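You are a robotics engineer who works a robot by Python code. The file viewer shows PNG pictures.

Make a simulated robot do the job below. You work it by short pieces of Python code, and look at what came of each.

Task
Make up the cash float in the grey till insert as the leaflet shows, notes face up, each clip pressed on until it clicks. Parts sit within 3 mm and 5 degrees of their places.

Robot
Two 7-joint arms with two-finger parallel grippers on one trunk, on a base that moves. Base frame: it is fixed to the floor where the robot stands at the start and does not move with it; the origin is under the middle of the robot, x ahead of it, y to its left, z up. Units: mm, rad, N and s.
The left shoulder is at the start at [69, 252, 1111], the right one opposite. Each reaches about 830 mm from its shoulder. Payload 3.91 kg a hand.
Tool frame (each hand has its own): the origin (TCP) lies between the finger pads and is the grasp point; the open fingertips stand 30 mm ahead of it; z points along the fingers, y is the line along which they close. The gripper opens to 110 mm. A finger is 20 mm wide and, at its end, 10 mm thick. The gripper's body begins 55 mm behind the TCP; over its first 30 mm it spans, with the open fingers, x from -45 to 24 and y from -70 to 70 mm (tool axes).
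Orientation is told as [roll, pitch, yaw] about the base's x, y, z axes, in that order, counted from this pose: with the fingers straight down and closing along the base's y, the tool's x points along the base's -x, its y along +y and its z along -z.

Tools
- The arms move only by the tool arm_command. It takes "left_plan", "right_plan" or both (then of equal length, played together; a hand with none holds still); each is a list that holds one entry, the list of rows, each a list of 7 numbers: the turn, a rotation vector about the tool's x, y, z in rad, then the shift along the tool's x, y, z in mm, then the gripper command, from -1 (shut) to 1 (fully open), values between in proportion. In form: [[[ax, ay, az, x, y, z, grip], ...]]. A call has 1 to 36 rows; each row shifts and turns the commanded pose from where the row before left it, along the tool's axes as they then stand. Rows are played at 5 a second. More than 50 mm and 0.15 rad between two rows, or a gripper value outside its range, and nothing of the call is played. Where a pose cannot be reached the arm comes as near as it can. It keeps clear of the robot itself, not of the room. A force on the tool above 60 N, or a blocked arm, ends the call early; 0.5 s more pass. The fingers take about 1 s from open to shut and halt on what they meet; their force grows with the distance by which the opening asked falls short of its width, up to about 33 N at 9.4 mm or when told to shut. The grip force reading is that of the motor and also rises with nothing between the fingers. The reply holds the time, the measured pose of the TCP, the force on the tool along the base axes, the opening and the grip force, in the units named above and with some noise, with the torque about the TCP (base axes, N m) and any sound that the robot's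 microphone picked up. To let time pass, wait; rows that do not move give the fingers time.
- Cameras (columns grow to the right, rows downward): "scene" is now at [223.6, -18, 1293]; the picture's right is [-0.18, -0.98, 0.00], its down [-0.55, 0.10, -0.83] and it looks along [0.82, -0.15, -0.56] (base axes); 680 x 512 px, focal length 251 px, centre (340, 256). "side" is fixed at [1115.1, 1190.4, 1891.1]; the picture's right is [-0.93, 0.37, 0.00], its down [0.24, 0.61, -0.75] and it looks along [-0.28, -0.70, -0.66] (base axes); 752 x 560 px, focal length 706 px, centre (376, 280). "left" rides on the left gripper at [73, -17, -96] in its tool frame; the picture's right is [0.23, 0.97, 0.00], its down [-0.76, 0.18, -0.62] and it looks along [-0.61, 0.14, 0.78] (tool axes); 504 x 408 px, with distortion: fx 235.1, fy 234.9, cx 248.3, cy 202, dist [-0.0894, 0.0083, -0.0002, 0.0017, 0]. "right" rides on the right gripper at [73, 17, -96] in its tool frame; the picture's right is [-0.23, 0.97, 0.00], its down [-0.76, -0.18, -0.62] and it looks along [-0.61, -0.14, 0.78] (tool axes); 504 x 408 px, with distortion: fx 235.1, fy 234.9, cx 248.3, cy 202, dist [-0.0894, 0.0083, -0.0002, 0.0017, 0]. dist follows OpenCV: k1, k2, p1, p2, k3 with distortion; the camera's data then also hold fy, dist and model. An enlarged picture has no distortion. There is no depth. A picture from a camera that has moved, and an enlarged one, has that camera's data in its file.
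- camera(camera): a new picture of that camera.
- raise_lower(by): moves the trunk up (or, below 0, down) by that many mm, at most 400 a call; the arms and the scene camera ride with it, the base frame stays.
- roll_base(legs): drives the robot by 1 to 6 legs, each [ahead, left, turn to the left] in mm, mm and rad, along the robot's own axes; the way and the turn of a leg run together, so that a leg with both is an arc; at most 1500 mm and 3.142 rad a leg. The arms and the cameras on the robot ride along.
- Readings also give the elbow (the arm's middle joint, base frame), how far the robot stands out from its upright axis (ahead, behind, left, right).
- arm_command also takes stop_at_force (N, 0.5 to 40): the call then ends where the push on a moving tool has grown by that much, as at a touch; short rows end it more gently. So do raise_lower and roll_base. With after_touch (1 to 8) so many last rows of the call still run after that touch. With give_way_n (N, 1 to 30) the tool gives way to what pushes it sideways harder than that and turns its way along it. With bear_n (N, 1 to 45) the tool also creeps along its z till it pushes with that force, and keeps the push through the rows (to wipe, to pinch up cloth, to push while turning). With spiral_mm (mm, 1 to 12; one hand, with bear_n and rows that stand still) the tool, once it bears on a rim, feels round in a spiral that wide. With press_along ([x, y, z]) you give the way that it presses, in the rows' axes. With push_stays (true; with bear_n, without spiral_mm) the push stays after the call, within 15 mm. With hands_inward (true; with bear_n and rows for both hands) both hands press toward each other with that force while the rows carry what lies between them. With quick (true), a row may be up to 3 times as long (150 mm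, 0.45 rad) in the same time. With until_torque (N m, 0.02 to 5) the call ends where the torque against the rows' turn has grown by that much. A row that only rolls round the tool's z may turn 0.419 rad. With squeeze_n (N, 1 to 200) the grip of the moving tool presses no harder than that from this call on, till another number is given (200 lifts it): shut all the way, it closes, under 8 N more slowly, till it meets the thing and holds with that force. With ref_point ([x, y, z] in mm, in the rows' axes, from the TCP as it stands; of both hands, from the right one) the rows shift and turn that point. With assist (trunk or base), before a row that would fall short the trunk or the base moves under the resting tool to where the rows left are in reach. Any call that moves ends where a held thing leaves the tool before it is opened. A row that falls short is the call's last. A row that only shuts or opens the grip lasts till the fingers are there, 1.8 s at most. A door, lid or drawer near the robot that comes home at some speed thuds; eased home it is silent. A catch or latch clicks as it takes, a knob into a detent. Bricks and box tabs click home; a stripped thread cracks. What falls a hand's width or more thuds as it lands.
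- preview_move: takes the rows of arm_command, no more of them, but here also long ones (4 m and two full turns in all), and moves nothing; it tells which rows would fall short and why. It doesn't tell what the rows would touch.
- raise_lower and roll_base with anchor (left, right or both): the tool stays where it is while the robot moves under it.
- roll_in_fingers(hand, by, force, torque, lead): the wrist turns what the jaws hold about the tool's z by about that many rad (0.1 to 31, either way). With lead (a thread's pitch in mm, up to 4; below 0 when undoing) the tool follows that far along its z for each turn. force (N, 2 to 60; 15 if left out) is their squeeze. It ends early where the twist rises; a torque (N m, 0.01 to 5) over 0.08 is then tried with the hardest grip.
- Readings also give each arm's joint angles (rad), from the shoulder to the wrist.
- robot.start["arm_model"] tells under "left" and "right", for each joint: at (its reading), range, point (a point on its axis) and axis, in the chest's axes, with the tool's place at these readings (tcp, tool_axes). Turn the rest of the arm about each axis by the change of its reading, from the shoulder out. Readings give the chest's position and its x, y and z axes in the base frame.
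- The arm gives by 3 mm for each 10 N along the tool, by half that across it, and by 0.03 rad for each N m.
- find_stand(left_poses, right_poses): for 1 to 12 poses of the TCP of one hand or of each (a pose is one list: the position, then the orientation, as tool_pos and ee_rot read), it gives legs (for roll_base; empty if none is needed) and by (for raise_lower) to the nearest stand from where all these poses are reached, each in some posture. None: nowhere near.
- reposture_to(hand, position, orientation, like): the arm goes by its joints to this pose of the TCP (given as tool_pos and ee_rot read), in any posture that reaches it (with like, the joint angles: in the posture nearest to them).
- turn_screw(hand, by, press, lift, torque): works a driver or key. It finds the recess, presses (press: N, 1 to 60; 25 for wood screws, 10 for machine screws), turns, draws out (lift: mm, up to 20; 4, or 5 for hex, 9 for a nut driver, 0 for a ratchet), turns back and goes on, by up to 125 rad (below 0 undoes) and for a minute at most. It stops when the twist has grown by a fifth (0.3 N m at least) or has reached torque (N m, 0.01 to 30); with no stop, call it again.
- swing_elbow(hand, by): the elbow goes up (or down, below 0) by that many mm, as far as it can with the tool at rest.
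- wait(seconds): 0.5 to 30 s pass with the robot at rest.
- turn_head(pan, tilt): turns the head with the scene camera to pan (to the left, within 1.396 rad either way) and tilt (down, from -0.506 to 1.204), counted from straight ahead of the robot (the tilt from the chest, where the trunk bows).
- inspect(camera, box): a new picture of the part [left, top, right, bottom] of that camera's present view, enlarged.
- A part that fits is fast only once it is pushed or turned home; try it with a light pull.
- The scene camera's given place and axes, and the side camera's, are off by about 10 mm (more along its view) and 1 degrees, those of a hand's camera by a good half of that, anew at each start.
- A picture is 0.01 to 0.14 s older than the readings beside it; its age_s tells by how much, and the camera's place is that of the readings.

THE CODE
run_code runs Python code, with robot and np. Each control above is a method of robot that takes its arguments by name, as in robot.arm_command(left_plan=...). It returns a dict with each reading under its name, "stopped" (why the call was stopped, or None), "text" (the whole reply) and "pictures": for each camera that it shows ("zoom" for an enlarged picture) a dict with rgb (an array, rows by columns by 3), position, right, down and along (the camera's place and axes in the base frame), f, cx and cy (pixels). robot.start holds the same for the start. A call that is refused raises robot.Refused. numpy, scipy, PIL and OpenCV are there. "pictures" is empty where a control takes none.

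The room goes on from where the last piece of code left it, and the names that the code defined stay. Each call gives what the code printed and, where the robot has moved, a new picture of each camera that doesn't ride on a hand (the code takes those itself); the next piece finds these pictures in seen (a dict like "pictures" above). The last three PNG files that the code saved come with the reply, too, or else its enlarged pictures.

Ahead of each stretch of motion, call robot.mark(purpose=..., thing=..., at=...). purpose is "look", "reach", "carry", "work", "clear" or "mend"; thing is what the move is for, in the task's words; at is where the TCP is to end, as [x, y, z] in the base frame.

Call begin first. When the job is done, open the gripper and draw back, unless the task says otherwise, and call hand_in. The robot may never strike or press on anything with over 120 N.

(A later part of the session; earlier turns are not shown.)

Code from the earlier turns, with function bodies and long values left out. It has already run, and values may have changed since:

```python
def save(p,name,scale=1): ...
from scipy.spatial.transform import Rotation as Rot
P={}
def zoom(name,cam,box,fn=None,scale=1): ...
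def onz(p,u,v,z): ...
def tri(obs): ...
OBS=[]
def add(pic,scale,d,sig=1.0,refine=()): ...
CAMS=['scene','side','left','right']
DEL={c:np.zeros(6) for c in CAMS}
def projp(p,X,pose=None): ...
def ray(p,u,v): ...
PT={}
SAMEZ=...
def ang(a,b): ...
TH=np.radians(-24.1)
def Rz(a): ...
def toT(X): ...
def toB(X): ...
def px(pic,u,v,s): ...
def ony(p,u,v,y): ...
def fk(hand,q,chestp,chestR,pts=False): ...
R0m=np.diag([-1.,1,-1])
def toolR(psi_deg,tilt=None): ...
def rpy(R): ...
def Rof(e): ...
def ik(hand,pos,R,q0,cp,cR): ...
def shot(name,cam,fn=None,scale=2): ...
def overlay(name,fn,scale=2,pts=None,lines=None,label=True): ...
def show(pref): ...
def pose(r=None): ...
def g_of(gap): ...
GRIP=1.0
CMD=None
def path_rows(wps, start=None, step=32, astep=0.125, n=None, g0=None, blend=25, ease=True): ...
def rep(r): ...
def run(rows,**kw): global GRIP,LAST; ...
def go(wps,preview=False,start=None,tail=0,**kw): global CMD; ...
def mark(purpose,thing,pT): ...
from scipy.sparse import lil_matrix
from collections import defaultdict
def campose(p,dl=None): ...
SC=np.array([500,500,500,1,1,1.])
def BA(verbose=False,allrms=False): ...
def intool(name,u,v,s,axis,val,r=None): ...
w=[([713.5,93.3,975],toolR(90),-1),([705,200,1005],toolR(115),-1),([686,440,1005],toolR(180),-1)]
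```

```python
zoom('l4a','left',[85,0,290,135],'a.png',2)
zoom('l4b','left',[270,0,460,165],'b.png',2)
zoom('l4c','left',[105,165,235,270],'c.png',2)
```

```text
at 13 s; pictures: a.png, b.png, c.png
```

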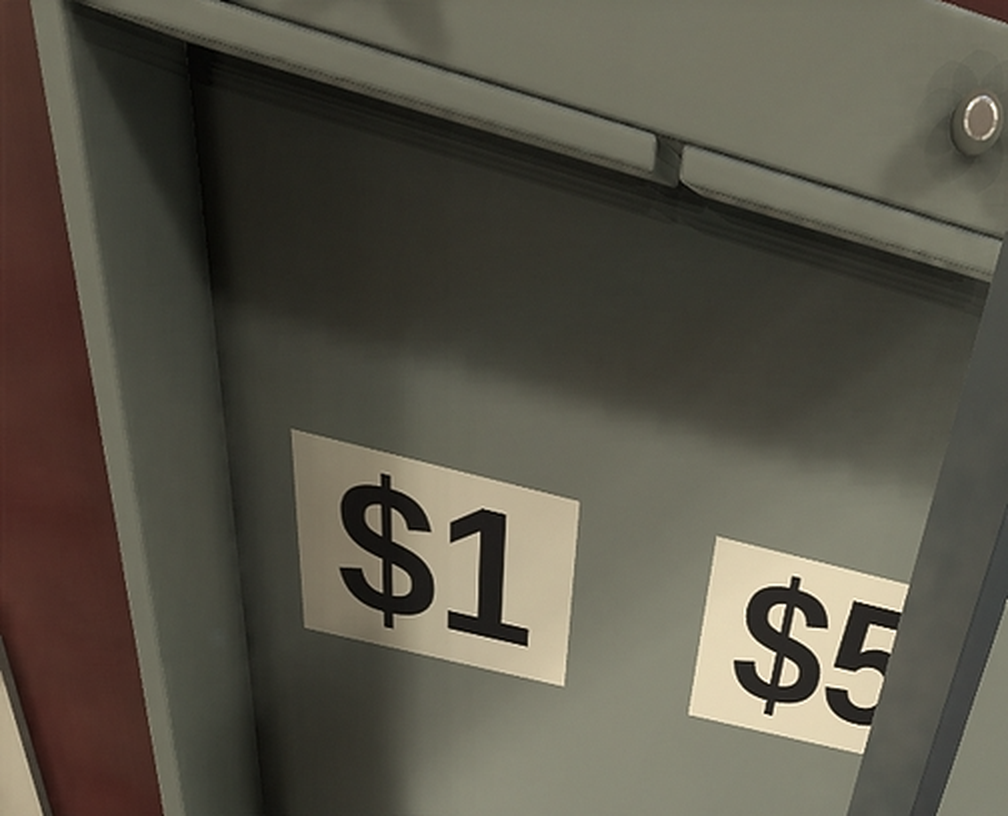

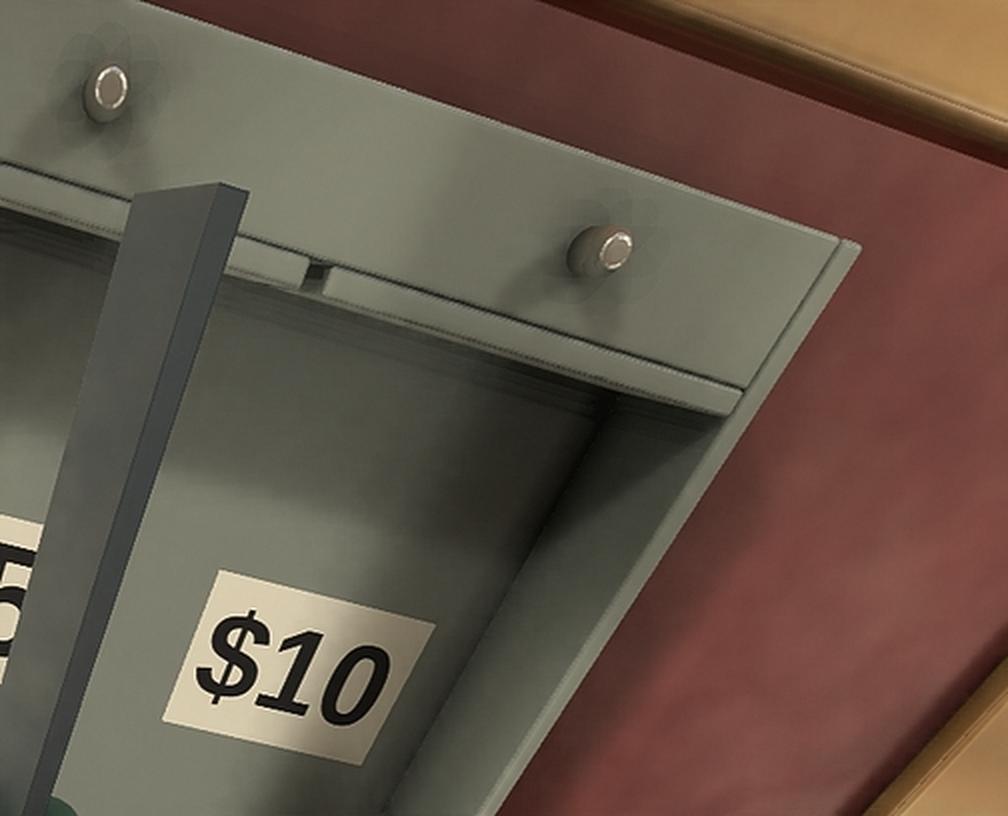

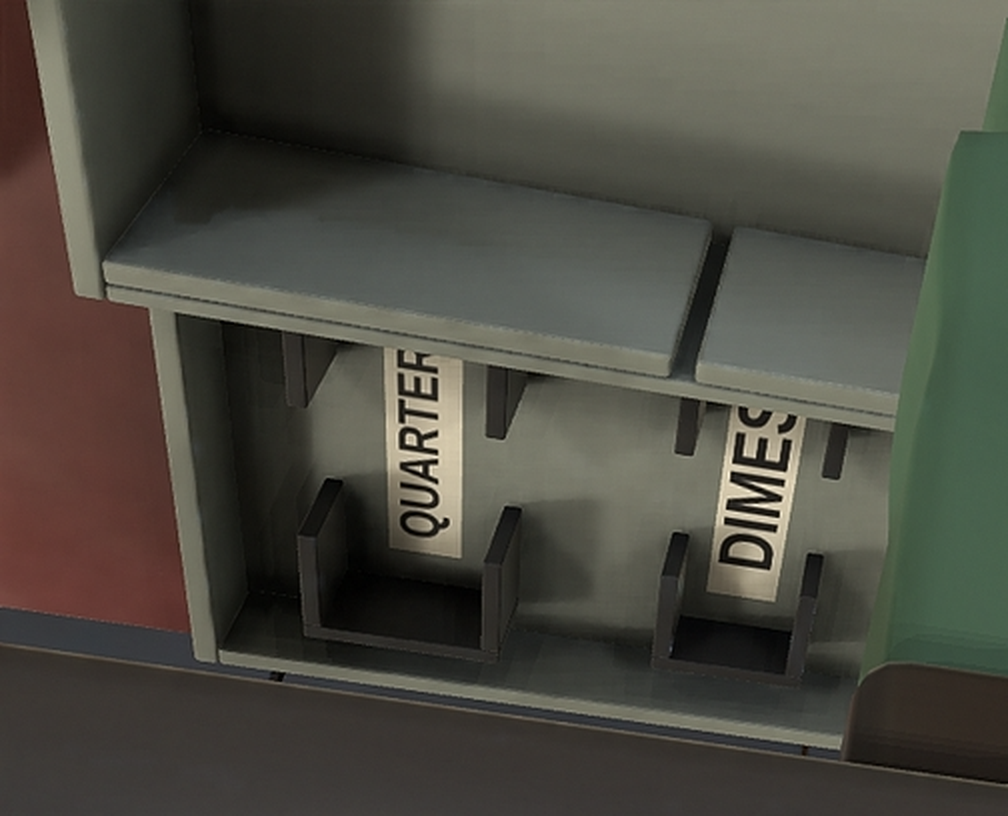

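```python
zoom('l4d','left',[290,165,504,305],'a.png',2)
zoom('s4a','scene',[150,125,263,210],'b.png',1.5)
zoom('s4b','scene',[120,180,233,270],'c.png',1.5)
```

```text
at 13 s; pictures: a.png, b.png, c.png
```

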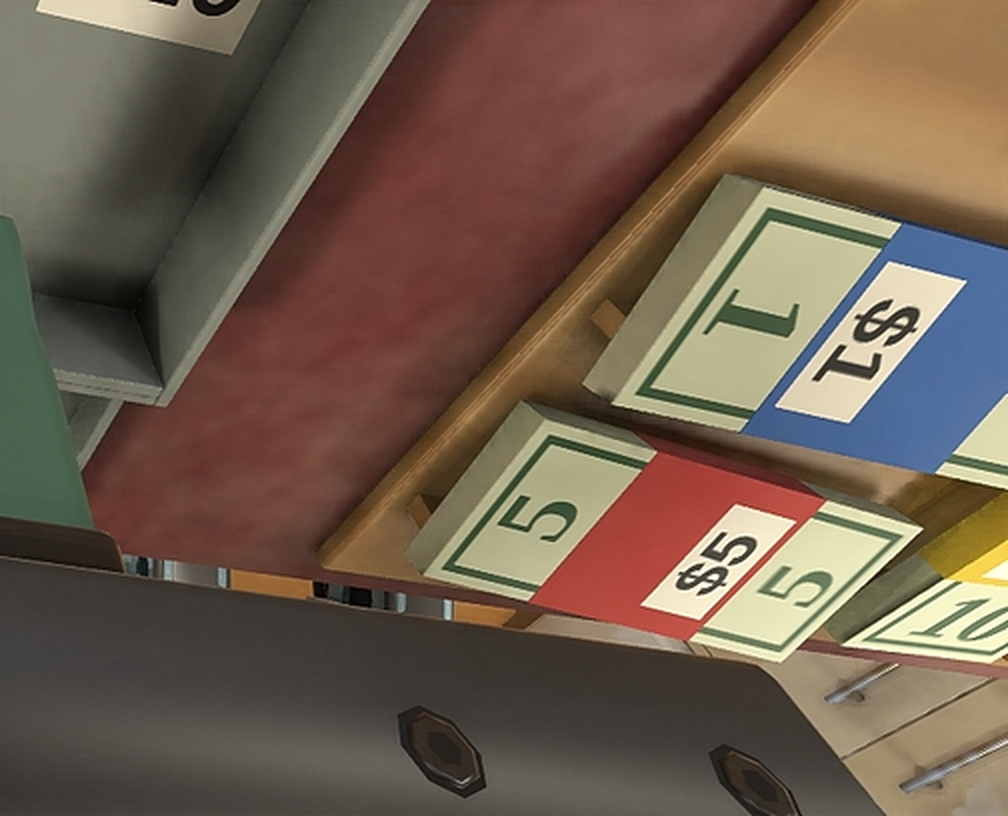

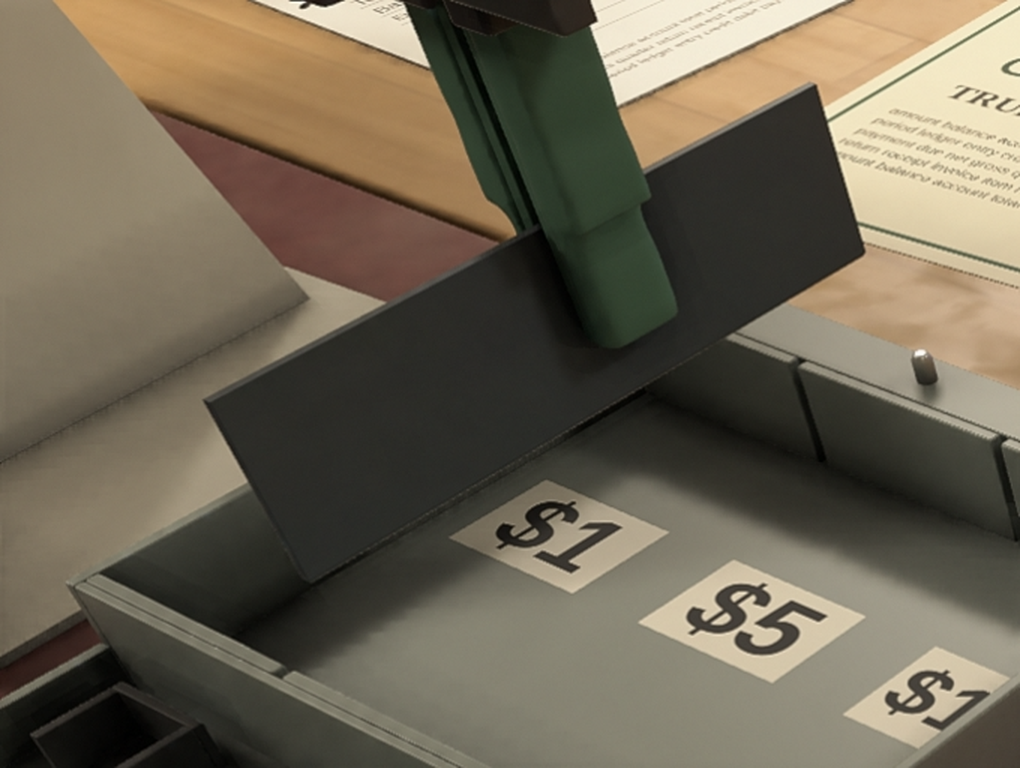

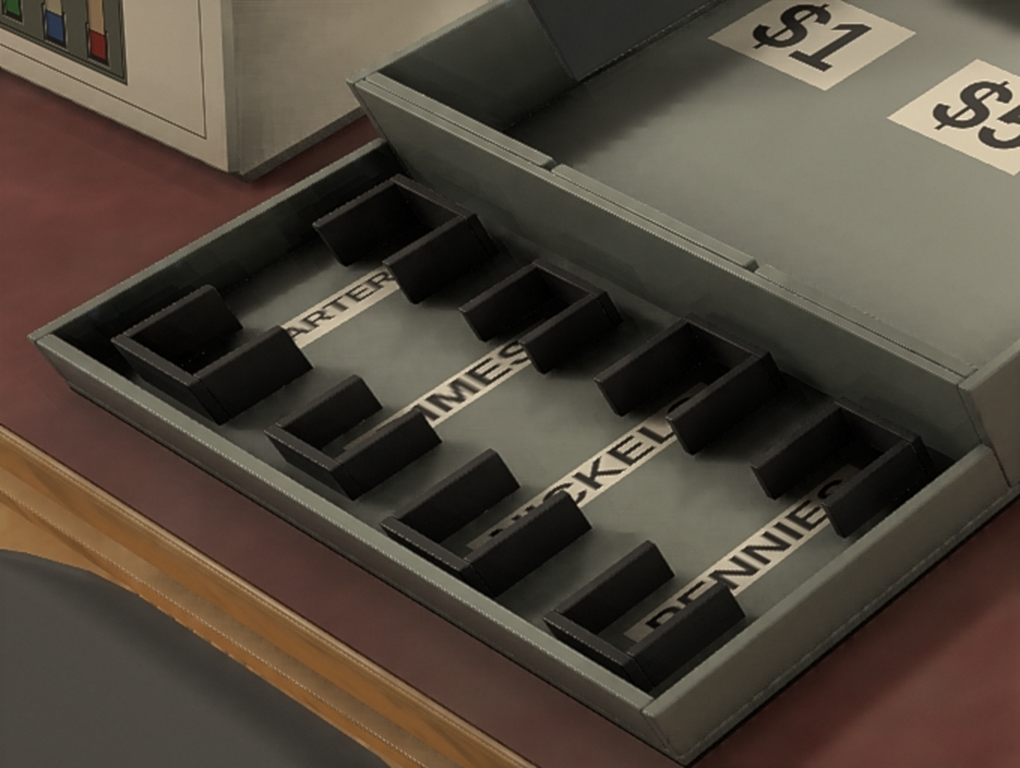

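```python
add('l4a',2,dict(L1_fl=(291,429),L1_fr=(580,501),L1_nr=(564,687),L1_nl=(304,627),L5_fl=(717,536),L5_nl=(689,715),pin2=(982,117),SF1=(669,138)),sig=1.2)
add('l4b',2,dict(L10_fl=(220,570),L10_fr=(436,625),L10_nr=(360,766),L10_nl=(162,720),pin2=(111,87),pin3=(617,251),N_fr=(862,247),SF2=(319,261)),sig=1.2)
add('l4c',2,dict(N_nl=(77,295),SN1=(683,377),I_nl=(196,660)),sig=1.5)
add('l4d',2,dict(N_nr=(165,406),L10_nr=(231,54),L10_nl=(37,12),O_a=(765,186),O_d=(610,404),OL_1=(888,261),OL_2=(966,281),OL_3=(848,423),OL_4=(775,407),
   F_a=(548,419),F_d=(423,574),F_b=(922,528),F_c=(779,662),FL_1=(734,504),FL_2=(795,521),FL_3=(700,624),FL_4=(641,606),BNL=(323,565)),sig=1.2)
add('s4a',1.5,dict(L1_fl=(545,480),L1_fr=(669,532),L1_nr=(573,593),L1_nl=(450,536),L5_fl=(733,560),L5_fr=(865,616),L5_nr=(772,682),L5_nl=(639,621),L10_fl=(935,647),L10_nl=(845,714),pin2=(922,352),N_nl=(67,584)))
add('s4b',1.5,dict(N_nl=(347,81),N_nr=(968,388),I_nl=(27,337),I_nr=(652,719)))
add('s1_ins',1.5,dict(N_fr=(973,197)))
add('d_ins',1.5,dict(N_fr=(141,89)))
SAMEZ[3]=['N_nl','N_nr','N_fl','N_fr']; SAMEZ[1]+=['L10_fr']
BA()
show(('pin','N_','L1','L5','I_'))
ZW=PT['N_nl'][2]
def onT(name,u,v,s,z): return toT(onz(*px(name,u,v,s),z)).round(2)
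print('far1 back',onT('l4a',656,134,2,ZW),onT('l4a',683,143,2,ZW),'front',onT('l4a',654,171,2,ZW),onT('l4a',680,180,2,ZW))
print('far2 back',onT('l4b',309,258,2,ZW),onT('l4b',330,264,2,ZW),'front',onT('l4b',301,284,2,ZW),onT('l4b',322,291,2,ZW))
print('near1 back',onT('l4c',669,376,2,ZW),onT('l4c',696,381,2,ZW),'front',onT('l4c',671,359,2,ZW),onT('l4c',698,364,2,ZW))
ZF=PT['L5_fl'][2]
print('near1 floor',onT('l4c',711,224,2,ZF),onT('l4c',735,228,2,ZF))
print('scene near1',onT('s4b',549,168,1.5,ZW),onT('s4b',556,163,1.5,ZW),'near2',onT('s4b',752,270,1.5,ZW),onT('s4b',758,262,1.5,ZW))
def toTool(X,r=None):
    p0,R=pose(r); return (R.T@(X-p0)).round(2)
a=tri([px('l4b',220,183,2),px('s4a',811,84,1.5)]); b=tri([px('l4b',249,191,2),px('s4a',816,86,1.5)]); c=tri([px('l4b',135,195,2),px('s4a',861,251,1.5)])
for x in (a,b,c): print(toTool(x[0]),x[1])
for uv in [(816,86),(211,403),(863,252),(314,582)]: print(intool('s4a',*uv,1.5,1,1.5))
```

```text
s_notes rms 0.61 [-0.   -0.   -0.01] [0.13 0.04 0.12] [('FL_2', array([3.2, 1.2]))]
l_ins rms 0.72 [-0.03 -0.03  0.01] [-0.11 -0.03 -0.17] [('L10_nr', array([-2.7, -1.2]))]
l4d rms 0.54 [ 0.04  0.05 -0.11] [-0.01 -0.11 -0.01] [('FL_3', array([-0.3, -2.4]))]
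s4a rms 0.5 [ 0.01 -0.02 -0.01] [-0.09 -0.05  0.04] []
s4b rms 0.65 [-0.   -0.01 -0.01] [0.1  0.08 0.07] []
scene [-0.87  0.64  0.07] [-5.2 10.2 10.8] sd [0.47 0.85 0.79]
side [0.33 0.16 0.17] [ 0.8 -4.3  5.6] sd [1.45 1.41 1.73]
left [ 0.51 -0.05  0.05] [-3.5 -2.3  8.2] sd [0.26 0.74 0.88]
right [-0.11 -0.08 -0.16] [ 6.2 -3.8 -7.7] sd [0.58 0.94 0.94]
sd pin2 [0.29 0.27 1.14]
I_nl [493.5 559.7 897.5]; I_nr [493.2 329.8 896.9]; L10_fl [709.6 394.2 883.6]; L10_fr [709.7 344.2 883.7]; L10_nl [675.9 393.9 883.6]; L10_nr [675.9 344.8 883.9]; L1_fl [710.  545.  883.6]; L1_fr [710.  494.8 883.6]; L1_nl [676.6 544.8 883.7]; L1_nr [676.2 494.5 883.7]; L5_fl [710.  469.6 883.6]; L5_fr [709.9 419.4 883.7]; L5_nl [676.1 469.2 883.7]; L5_nr [676.1 419.2 883.5]; N_fl [781.1 557.1 915. ]; N_fr [780.5 329.3 914.9]; N_nl [588.6 559.1 915.1]; N_nr [588.4 329.8 915. ]; pin1 [771.2 519.  923.1]; pin2 [771.3 444.  923. ]; pin3 [771.  368.6 922.9]; 
far1 back [761.17 483.72 915.09] [761.08 480.19 915.09] front [757.51 483.5  915.09] [757.38 480.04 915.09]
far2 back [760.87 408.58 915.09] [760.91 405.2  915.09] front [757.69 408.35 915.09] [757.6  404.87 915.09]
near1 back [591.36 483.68 915.09] [591.26 480.07 915.09] front [594.44 483.64 915.09] [594.35 480.05 915.09]
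near1 floor [593.99 483.79 883.62] [594.04 480.26 883.62]
scene near1 [592.17 481.73 915.09] [594.42 481.99 915.09] near2 [591.62 405.91 915.09] [594.41 407.09 915.09]
[74.09 -0.7   4.04] [0.1, 0.1]
[73.95  1.44  3.95] [0.1, 0.1]
[74.04 -0.59 46.84] [0.1, 0.1]
[73.76  1.5   3.89]
[-94.68   1.5    3.6 ]
[73.05  1.5  46.08]
[-94.02   1.5   47.09]
at 13 s; pictures: none, as the robot has not moved
```

```python
mark('carry','divider',[686.5,482.3,931])
go([([686.5,482.3,980],toolR(180),-1),([686.5,482.3,967],toolR(180),-1)],step=14,blend=10,tail=2)
zoom('l5a','left',[225,0,345,97],'a.png',2)
zoom('s5a','scene',[150,145,250,220],'b.png',1.5)
```

```text
t 14.6 T [686.3 480.4 966.5] rpyT [ -0.23   0.11 179.89] F [-0.2  0.5  0.3] M [-0.    0.01 -0.02] gap 1.4 gf 32.4 q [ 2.44  1.29 -1.89  1.38 -1.48  1.61  0.08] elb [ 377.  477. 1142.] stopped None
   > left_mean force: [-0.61, -0.1, 0.0]
   > right_mean force: [-0.02, -0.22, 0.02]
   > left joints allow a turn about the tool's z of: [2.967, -2.793]
   err [-0.15 -1.86 -0.5 ] [ 0.23 -0.11 -0.11]
at 15 s; pictures: scene, side, a.png, b.png
```

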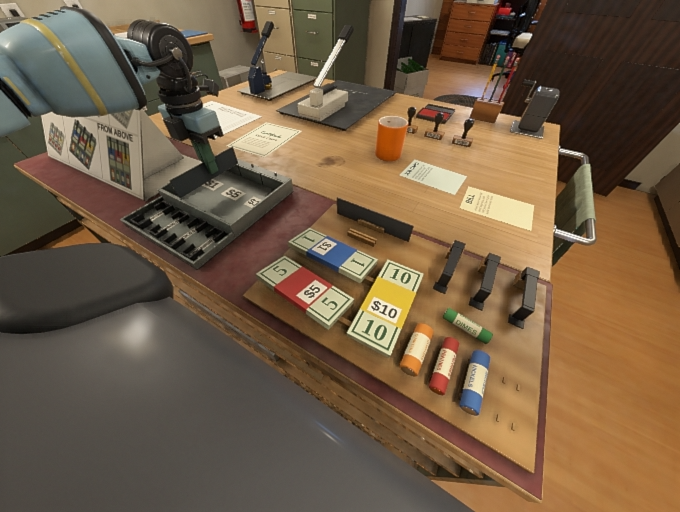

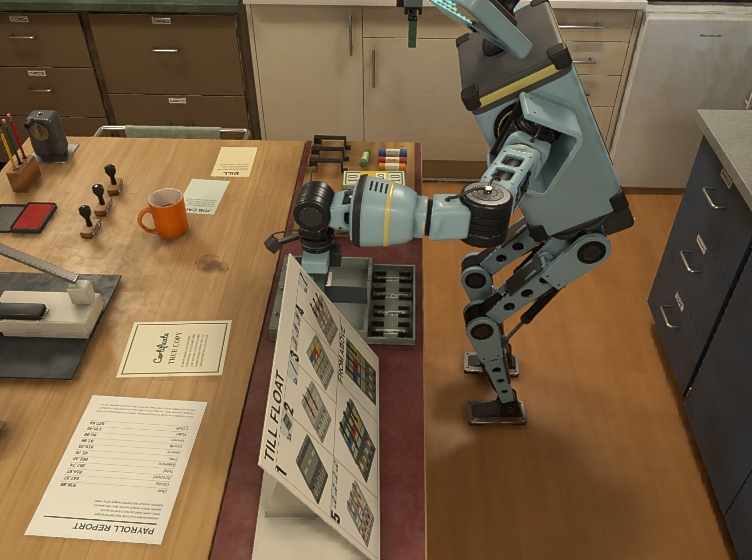

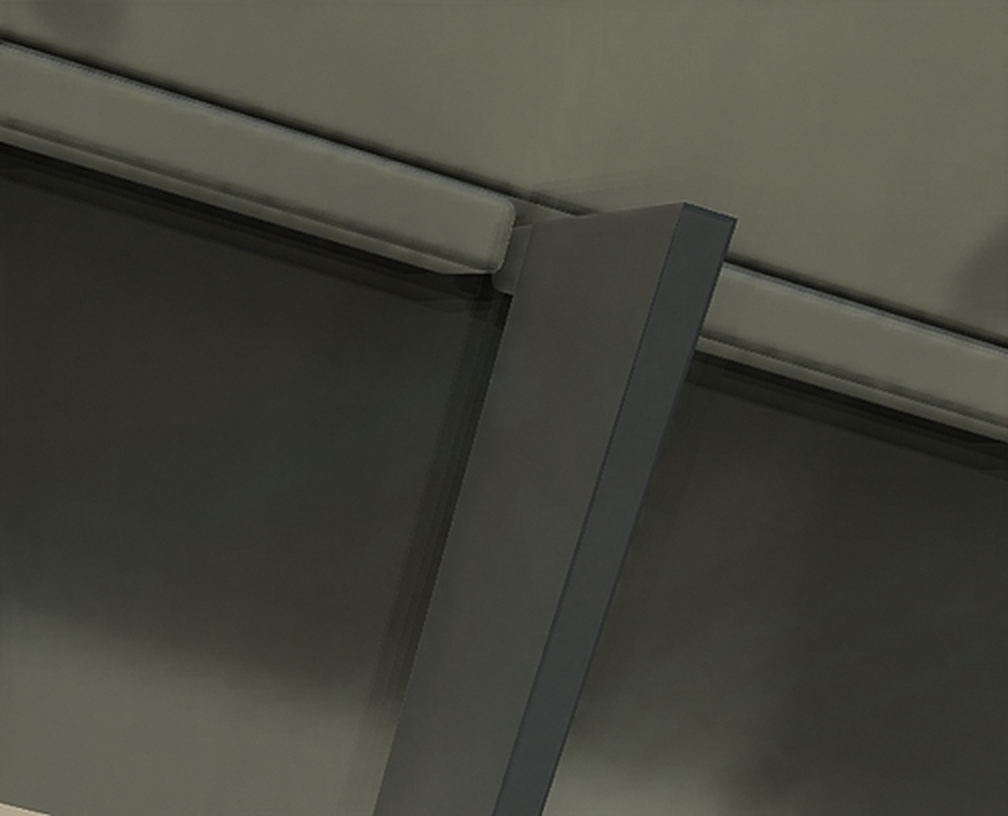

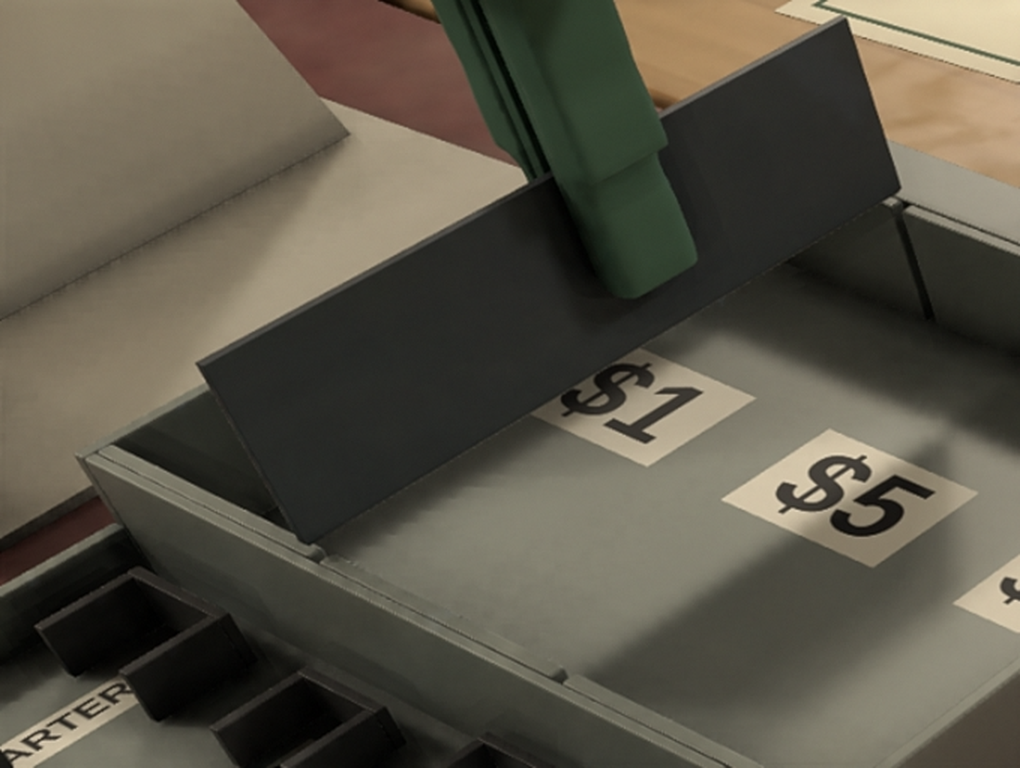

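```python
r=robot.camera(camera='left'); print([k for k in r.keys()], r['text'])
p0,R=pose()
for i in range(5):
    p=robot.camera(camera='left')['pictures']['left']
    Rc=np.array([p['right'],p['down'],p['along']]).T
    print((R.T@(p['position']-p0)).round(2),(R.T@Rc).T.round(4).ravel())
for n in ['l1','l1a','l1b','l2','l2a','l2b','l2f','l4','l4a','l4b','l4c','l4d']: print(n,toT(P[n]['position']).round(2),np.round(P[n]['along'],4))
```

```text
['stopped', 'text', 'taken', 'pictures'] taken
[ 72.14 -17.39 -94.59] [ 0.2271  0.9738 -0.0004 -0.7612  0.1771 -0.6238 -0.6075  0.1421  0.7815]
[ 72.14 -17.39 -94.59] [ 0.2271  0.9738 -0.0004 -0.7612  0.1771 -0.6238 -0.6075  0.1421  0.7815]
[ 72.14 -17.39 -94.59] [ 0.2271  0.9738 -0.0004 -0.7612  0.1771 -0.6238 -0.6075  0.1421  0.7815]
[ 72.14 -17.39 -94.59] [ 0.2271  0.9738 -0.0004 -0.7612  0.1771 -0.6238 -0.6075  0.1421  0.7815]
[ 72.14 -17.39 -94.59] [ 0.2271  0.9738 -0.0004 -0.7612  0.1771 -0.6238 -0.6075  0.1421  0.7815]
l1 [ 612.67  -53.05 1223.5 ] [ 0.6107 -0.1206 -0.7826]
l1a [ 612.67  -53.05 1223.5 ] [ 0.6107 -0.1206 -0.7826]
l1b [ 612.67  -53.05 1223.5 ] [ 0.6107 -0.1206 -0.7826]
l2 [ 729.42   23.16 1096.2 ] [ 0.1171  0.6127 -0.7815]
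l2a [ 729.42   23.16 1096.2 ] [ 0.1171  0.6127 -0.7815]
l2b [ 729.42   23.16 1096.2 ] [ 0.1171  0.6127 -0.7815]
l2f [ 729.42   23.16 1096.2 ] [ 0.1171  0.6127 -0.7815]
l4 [ 756.63  458.74 1100.4 ] [-0.6088  0.1168 -0.7847]
l4a [ 756.63  458.74 1100.4 ] [-0.6088  0.1168 -0.7847]
l4b [ 756.63  458.74 1100.4 ] [-0.6088  0.1168 -0.7847]
l4c [ 756.63  458.74 1100.4 ] [-0.6088  0.1168 -0.7847]
l4d [ 756.63  458.74 1100.4 ] [-0.6088  0.1168 -0.7847]
at 15 s; pictures: none, as the robot has not moved
```

```python
r=robot.wait(seconds=0.5); LAST=r; rep(r); print(r['chest position'])
p=robot.camera(camera='left')['pictures']['left']; p0,R=pose()
Rc=np.array([p['right'],p['down'],p['along']]).T
print(toT(p['position']).round(2),(R.T@(p['position']-p0)).round(2),(R.T@Rc).T.round(4).ravel())
print(toT(P['l5a']['position']).round(2))
```

```text
t 15.1 T [686.4 480.3 966.6] rpyT [ -0.23   0.11 179.89] F [-0.1 -0.8 -1. ] M [-0.    0.01  0.  ] gap 1.4 gf 33.1 q [ 2.44  1.29 -1.89  1.38 -1.48  1.61  0.08] elb [ 377.  477. 1142.] stopped None
   > left_mean force: [0.09, -0.42, -0.31]
   > right_mean force: [0.15, 0.05, -0.05]
[183.9, -177.6, 1119.1]
[ 758.38  497.21 1061.4 ] [ 72.14 -17.39 -94.59] [ 0.2271  0.9738 -0.0005 -0.7609  0.1771 -0.6241 -0.6077  0.1421  0.7813]
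[ 758.34  497.3  1061.3 ]
at 15 s; pictures: scene, side
```

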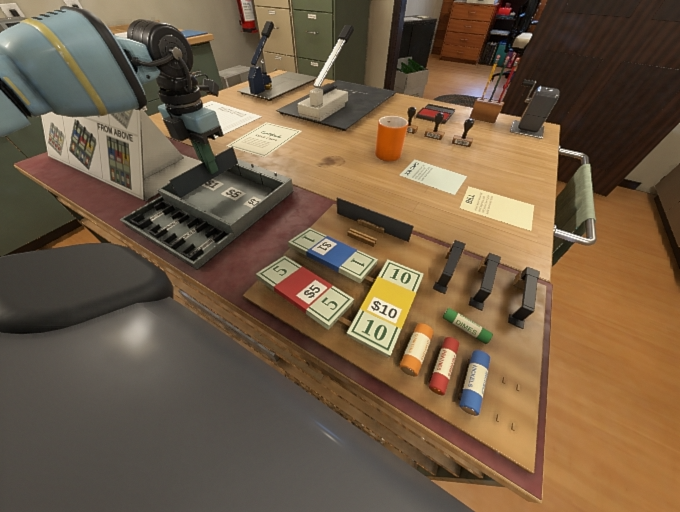

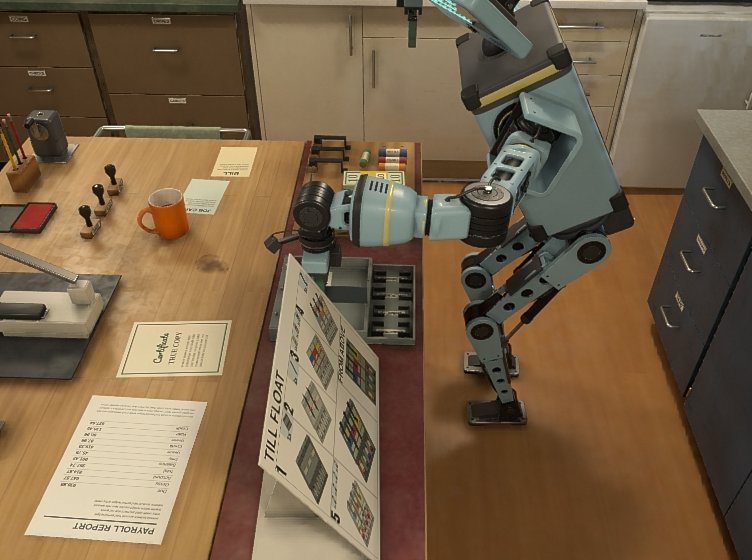

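```python
a_=np.arctan2(17,73); cr=np.array([np.sin(a_),np.cos(a_),0]); ca=np.array([-0.624*np.cos(a_),0.624*np.sin(a_),0.7815]); ca/=np.linalg.norm(ca); MC=np.array([cr,np.cross(ca,cr),ca]).T; MP=np.array([73,-17,-96.])
def tool_of(p):
    campose(p); R=p['_R']@MC.T; return np.array(p['position'])-R@MP,R
def cur():
    p=dict(robot.camera(camera='left')['pictures']['left']);p['cam']='left'; return tool_of(p)
def eT(R): return Rot.from_matrix(Rz(TH).T@R@R0m.T).as_euler('xyz',degrees=True).round(2)
def intool(name,u,v,s,axis,val,ref=None):
    p0,R=tool_of(P[ref or name]); o,d=ray(*px(name,u,v,s)); o=R.T@(o-p0); d=R.T@d
    return (o+d*(val-o[axis])/d[axis]).round(2)
def toTool(X,ref):
    p0,R=tool_of(P[ref]); return (R.T@(X-p0)).round(2)
for n in ['l1a','l2a','l3a','l4a','l5a']: p0,R=tool_of(P[n]); print(n,toT(p0).round(2),eT(R))
print('tips',intool('l2f',305,157,2,2,30),intool('l2f',678,238,2,2,30),intool('l2f',596,470,2,2,30))
for uv in [(816,86),(211,403),(863,252),(314,582)]: print(intool('s4a',*uv,1.5,1,1.5,'l4a'))
for pr in [[px('l5a',684,202,2),px('s5a',840,16,1.5)],[px('l5a',738,219,2),px('s5a',847,19,1.5)],[px('l5a',527,226,2),px('s5a',895,187,1.5)]]:
    x=tri(pr); print(toT(x[0]).round(2),toTool(x[0],'l5a'),x[1])
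print('slot left edge',onT('l5a',514,207,2,ZW),onT('l5a',499,270,2,ZW))
print('near end bottom',onT('s5a',311,543,1.5,919.2),onT('s5a',304,541,1.5,919.2),'slot',onT('s5a',322,559,1.5,ZW),onT('s5a',331,553,1.5,ZW))
```

```text
l1a [ 685.55  -36.33 1127.36] [-0.06  0.1  -0.14]
l2a [ 712.19   96.09 1000.19] [ 0.16  0.05 89.96]
l3a [713.9   93.62 934.49] [ 0.25 -0.01 89.94]
l4a [ 684.16  441.68 1004.01] [  0.14   0.34 179.86]
l5a [685.52 480.77 965.08] [ -0.2    0.13 179.9 ]
tips [ 10.65 -13.01  30.  ] [10.47 12.89 30.  ] [-9.35 12.95 30.  ]
[74.94  1.5   3.47]
[-93.3    1.5    3.32]
[74.26  1.5  45.64]
[-92.64   1.5   46.82]
[760.42 482.13 962.7 ] [74.88 -1.48  2.55] [0.4, 0.4]
[760.4  479.71 962.6 ] [74.87  0.94  2.64] [0.5, 0.5]
[760.38 482.44 919.4 ] [74.76 -1.64 45.85] [0.3, 0.3]
slot left edge [761.55 482.82 915.09] [758.34 482.72 915.09]
near end bottom [592.68 481.41 919.2 ] [592.36 483.26 919.2 ] slot [592.87 481.1  915.09] [595.19 481.25 915.09]
at 15 s; pictures: none, as the robot has not moved
```

```python
def rel(dTs,rots=None,grip=None,**kw):
    # rows from table-frame steps, relative to the present pose
    p0,R=cur(); rows=[]
    for i,d in enumerate(dTs):
        rv=np.zeros(3) if rots is None or i>=len(rots) else R.T@toB(np.radians(rots[i]))
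        g=GRIP if grip is None else (grip[i] if hasattr(grip,'__len__') else grip)
        rows.append([*map(float,rv),*map(float,R.T@toB(d)),float(g)]); R=R@Rot.from_rotvec(rv).as_matrix()
    r=run(rows,**kw); p1,R1=cur(); print('   cam-tool',toT(p1).round(2),eT(R1),'moved',toT(p1-p0).round(2)); return r
def dn(*steps): return [[0,0,-s] for s in steps]
mark('carry','divider',[686,481,930])
r=rel([[0,0.3,-1.5]]+dn(1.2,1.2,1.2,1.2,1.2,2,3,4,4,4,4,3,2,1.2,1,0.8),stop_at_force=3)
zoom('l6a','left',[225,0,345,97],'a.png',2)
zoom('s6a','scene',[150,145,250,220],'b.png',1.5)
```

```text
t 18.7 T [686.  482.2 929.9] rpyT [ -0.23   0.11 179.89] F [ 0.7 -0.3  0. ] M [-0.    0.11  0.  ] gap 1.4 gf 33.4 q [ 2.36  1.3  -1.9   1.39 -1.49  1.52  0.08] elb [ 378.  478. 1131.] stopped None
   > left joints allow a turn about the tool's z of: [2.967, -2.793]
   cam-tool [686.2  481.69 929.47] [ -0.38   0.1  179.84] moved [  0.66   1.03 -35.74]
at 19 s; pictures: scene, side, a.png, b.png
```

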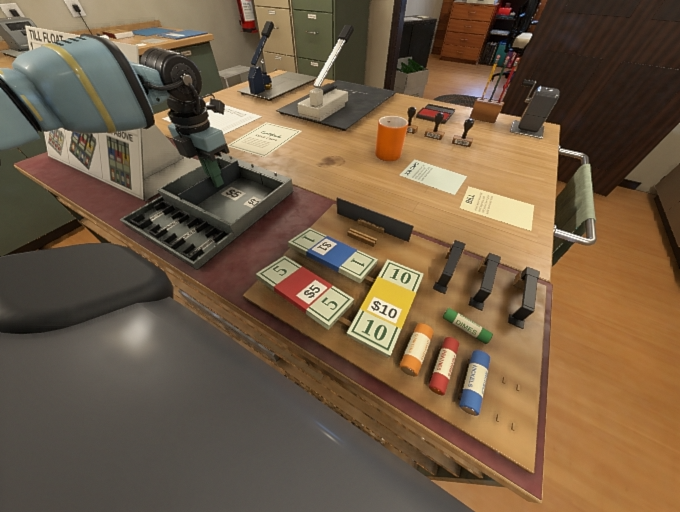

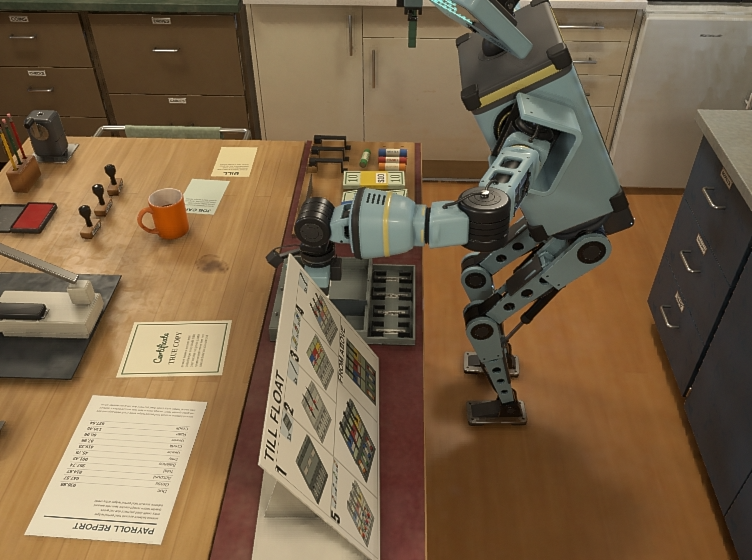

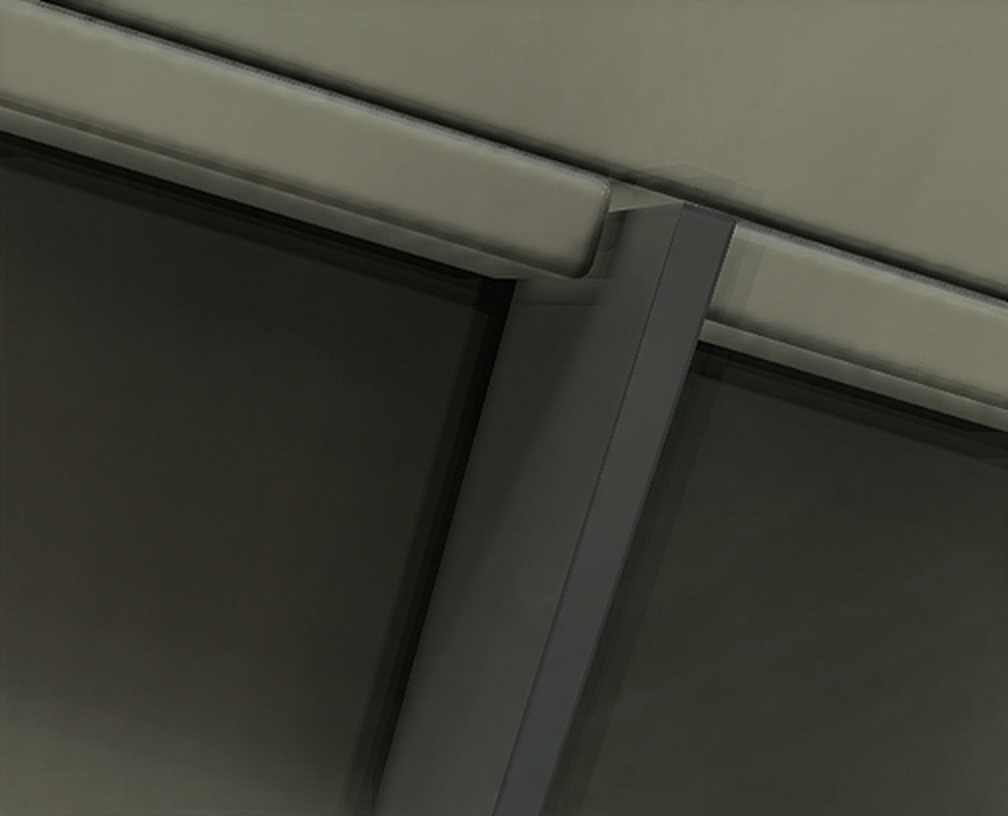

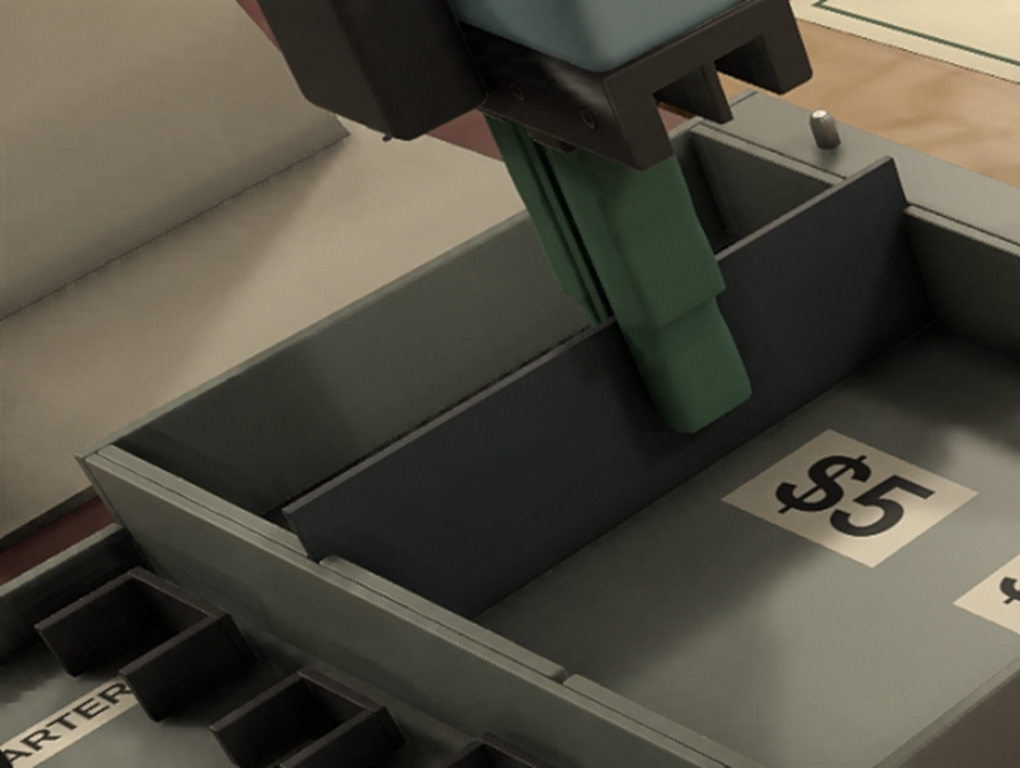

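```python
def go(wps,preview=False,start=None,tail=0,head=(),**kw):
    global CMD
    pk={k:kw.pop(k) for k in ('step','astep','n','blend','ease','g0') if k in kw}
    if head: pk['g0']=head[-1]
    rows,end=path_rows(wps,start=start or cur(),**pk); rows=[[0,0,0,0,0,0,float(g)] for g in head]+rows+[[0,0,0,0,0,0,rows[-1][6]]]*tail
    if preview: t=robot.preview_move(left_plan=[rows])['text']; print(len(rows),t); return 'every row is in reach' in t
    r=run(rows,**kw); CMD=end; p,R=cur()
    print('   cam-tool',toT(p).round(2),eT(R),'err',toT(p-end[0]).round(2),np.degrees(toT(Rot.from_matrix(R@end[1].T).as_rotvec())).round(2)); return r
show(('D2',))
g=g_of(22)
mark('clear','divider',[686,481.5,985])
run([[0,0,0,0,0,0,g]])
w=[([686.2,481.6,990],toolR(180),g),([748,150,1000],toolR(100),g),([755.3,93.8,985],toolR(90),g),([755.3,93.8,934.5],toolR(90),g)]
if go(w,preview=True,blend=20):
    mark('reach','second divider',[755.3,93.8,934.5])
    go(w,blend=20)
    zoom('l7a','left',[190,0,400,215],'a.png',2)
```

```text
D2_l [755.3 187.7 930.9]; D2_r [755.4  19.3 930.8]; 
t 19.3 T [685.8 480.9 929.3] rpyT [ -0.23   0.   179.89] F [-0.1  0.3 -0.3] M [-0.01 -0.01  0.  ] gap 21.6 gf 0.0 q [ 2.36  1.3  -1.9   1.39 -1.49  1.52  0.08] elb [ 378.  478. 1131.] stopped None
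   > left_mean force: [0.05, 0.12, 0.04]
   > right_mean force: [0.08, -0.13, 0.05]
   > left joints allow a turn about the tool's z of: [2.967, -2.793]
19 every row is in reach
t 23.5 T [756.6  93.9 936.5] rpyT [ 0.11  0.23 90.05] F [-0.4  0.1 -0.7] M [-0.01  0.01  0.  ] gap 21.6 gf 0.0 q [ 2.22  0.58 -1.76  1.53 -1.44  1.47 -0.64] elb [ 550.  322. 1152.] stopped None
   > left joints allow a turn about the tool's z of: [2.269, -3.665]
   cam-tool [756.35  93.78 936.06] [ 0.08  0.2  90.17] err [ 1.05 -0.02  1.56] [-0.2   0.08  0.17]
at 23 s; pictures: scene, side, a.png
```

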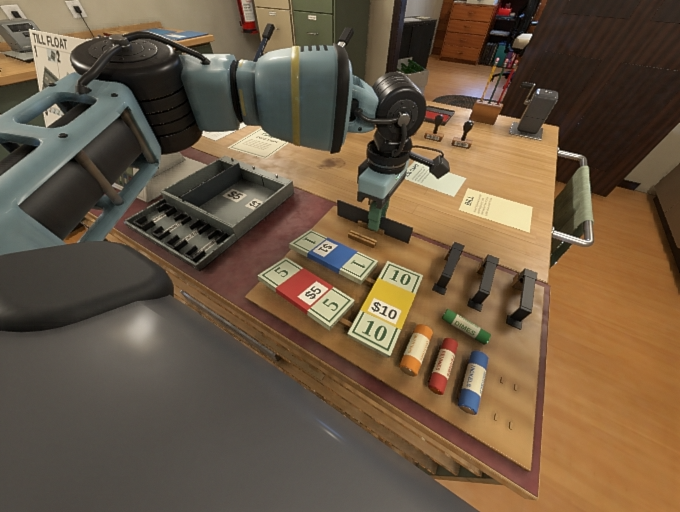

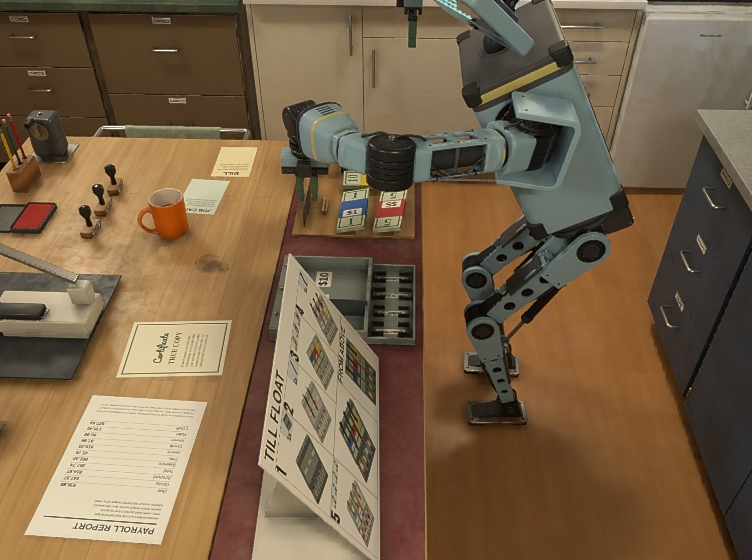

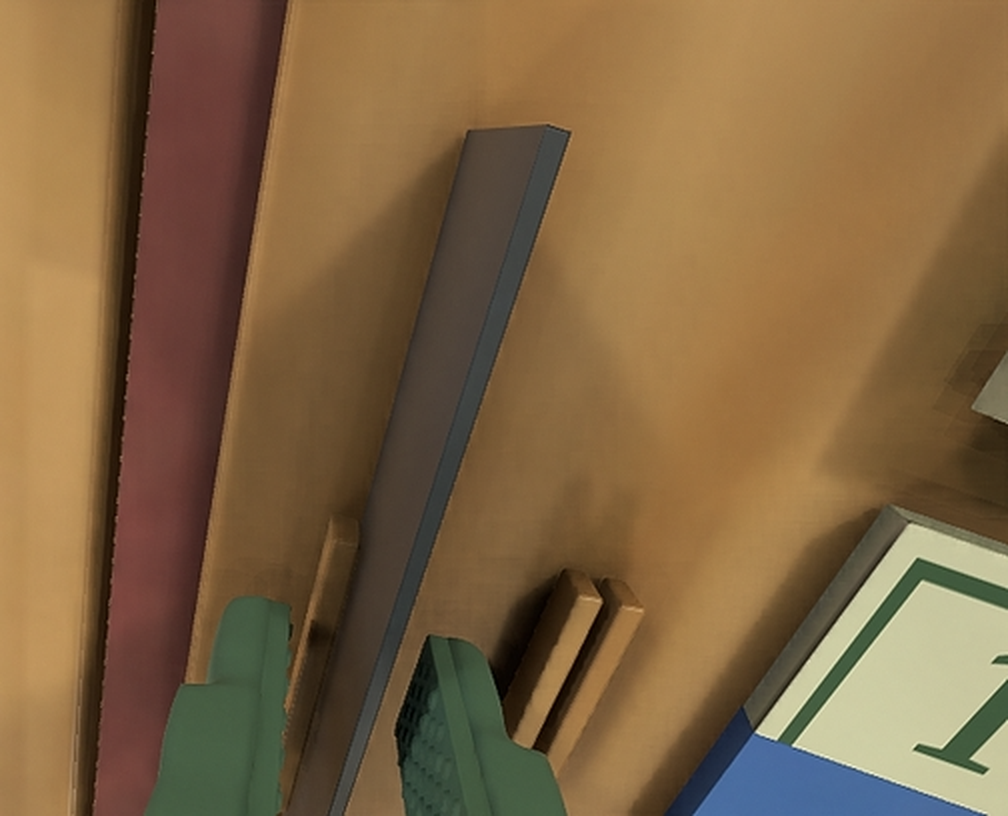

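```python
run([[0,0,0,0,0,0,-1]])
p0,R=cur(); p0=toT(p0)
w=[([p0[0]-0.3,p0[1],975],toolR(90),-1),([740,170,998],toolR(108),-1),([686,395,995],toolR(178),-1),([685.8,406.6,982],toolR(180),-1),([685.8,406.6,967.5],toolR(180),-1)]
mark('carry','second divider',[686,406.6,931])
go(w,blend=15,tail=1)
zoom('l8a','left',[225,0,345,97],'a.png',2)
zoom('s8a','scene',[170,150,270,225],'b.png',1.5)
```

```text
t 24.0 T [756.7  94.  936.5] rpyT [ 0.11  0.23 90.05] F [0.6 0.5 0.1] M [-0.01 -0.    0.  ] gap 2.0 gf 33.3 q [ 2.22  0.58 -1.76  1.53 -1.44  1.47 -0.64] elb [ 550.  322. 1152.] stopped None
   > left_mean force: [0.17, -0.42, 0.31]
   > right_mean force: [0.16, -0.02, 0.05]
   > left joints allow a turn about the tool's z of: [2.269, -3.665]
t 28.1 T [684.8 406.2 968.5] rpyT [   0.06    0.   -179.77] F [-0.2 -0.2 -0.2] M [-0.02 -0.01 -0.02] gap 1.6 gf 33.6 q [ 2.37  1.27 -1.82  1.58 -1.48  1.61  0.32] elb [ 383.  473. 1146.] stopped None
   > left joints allow a turn about the tool's z of: [3.316, -2.618]
   cam-tool [684.2  406.52 967.51] [   0.23   -0.03 -179.72] err [-1.6  -0.08  0.01] [-0.23  0.03  0.28]
at 28 s; pictures: scene, side, a.png, b.png
```

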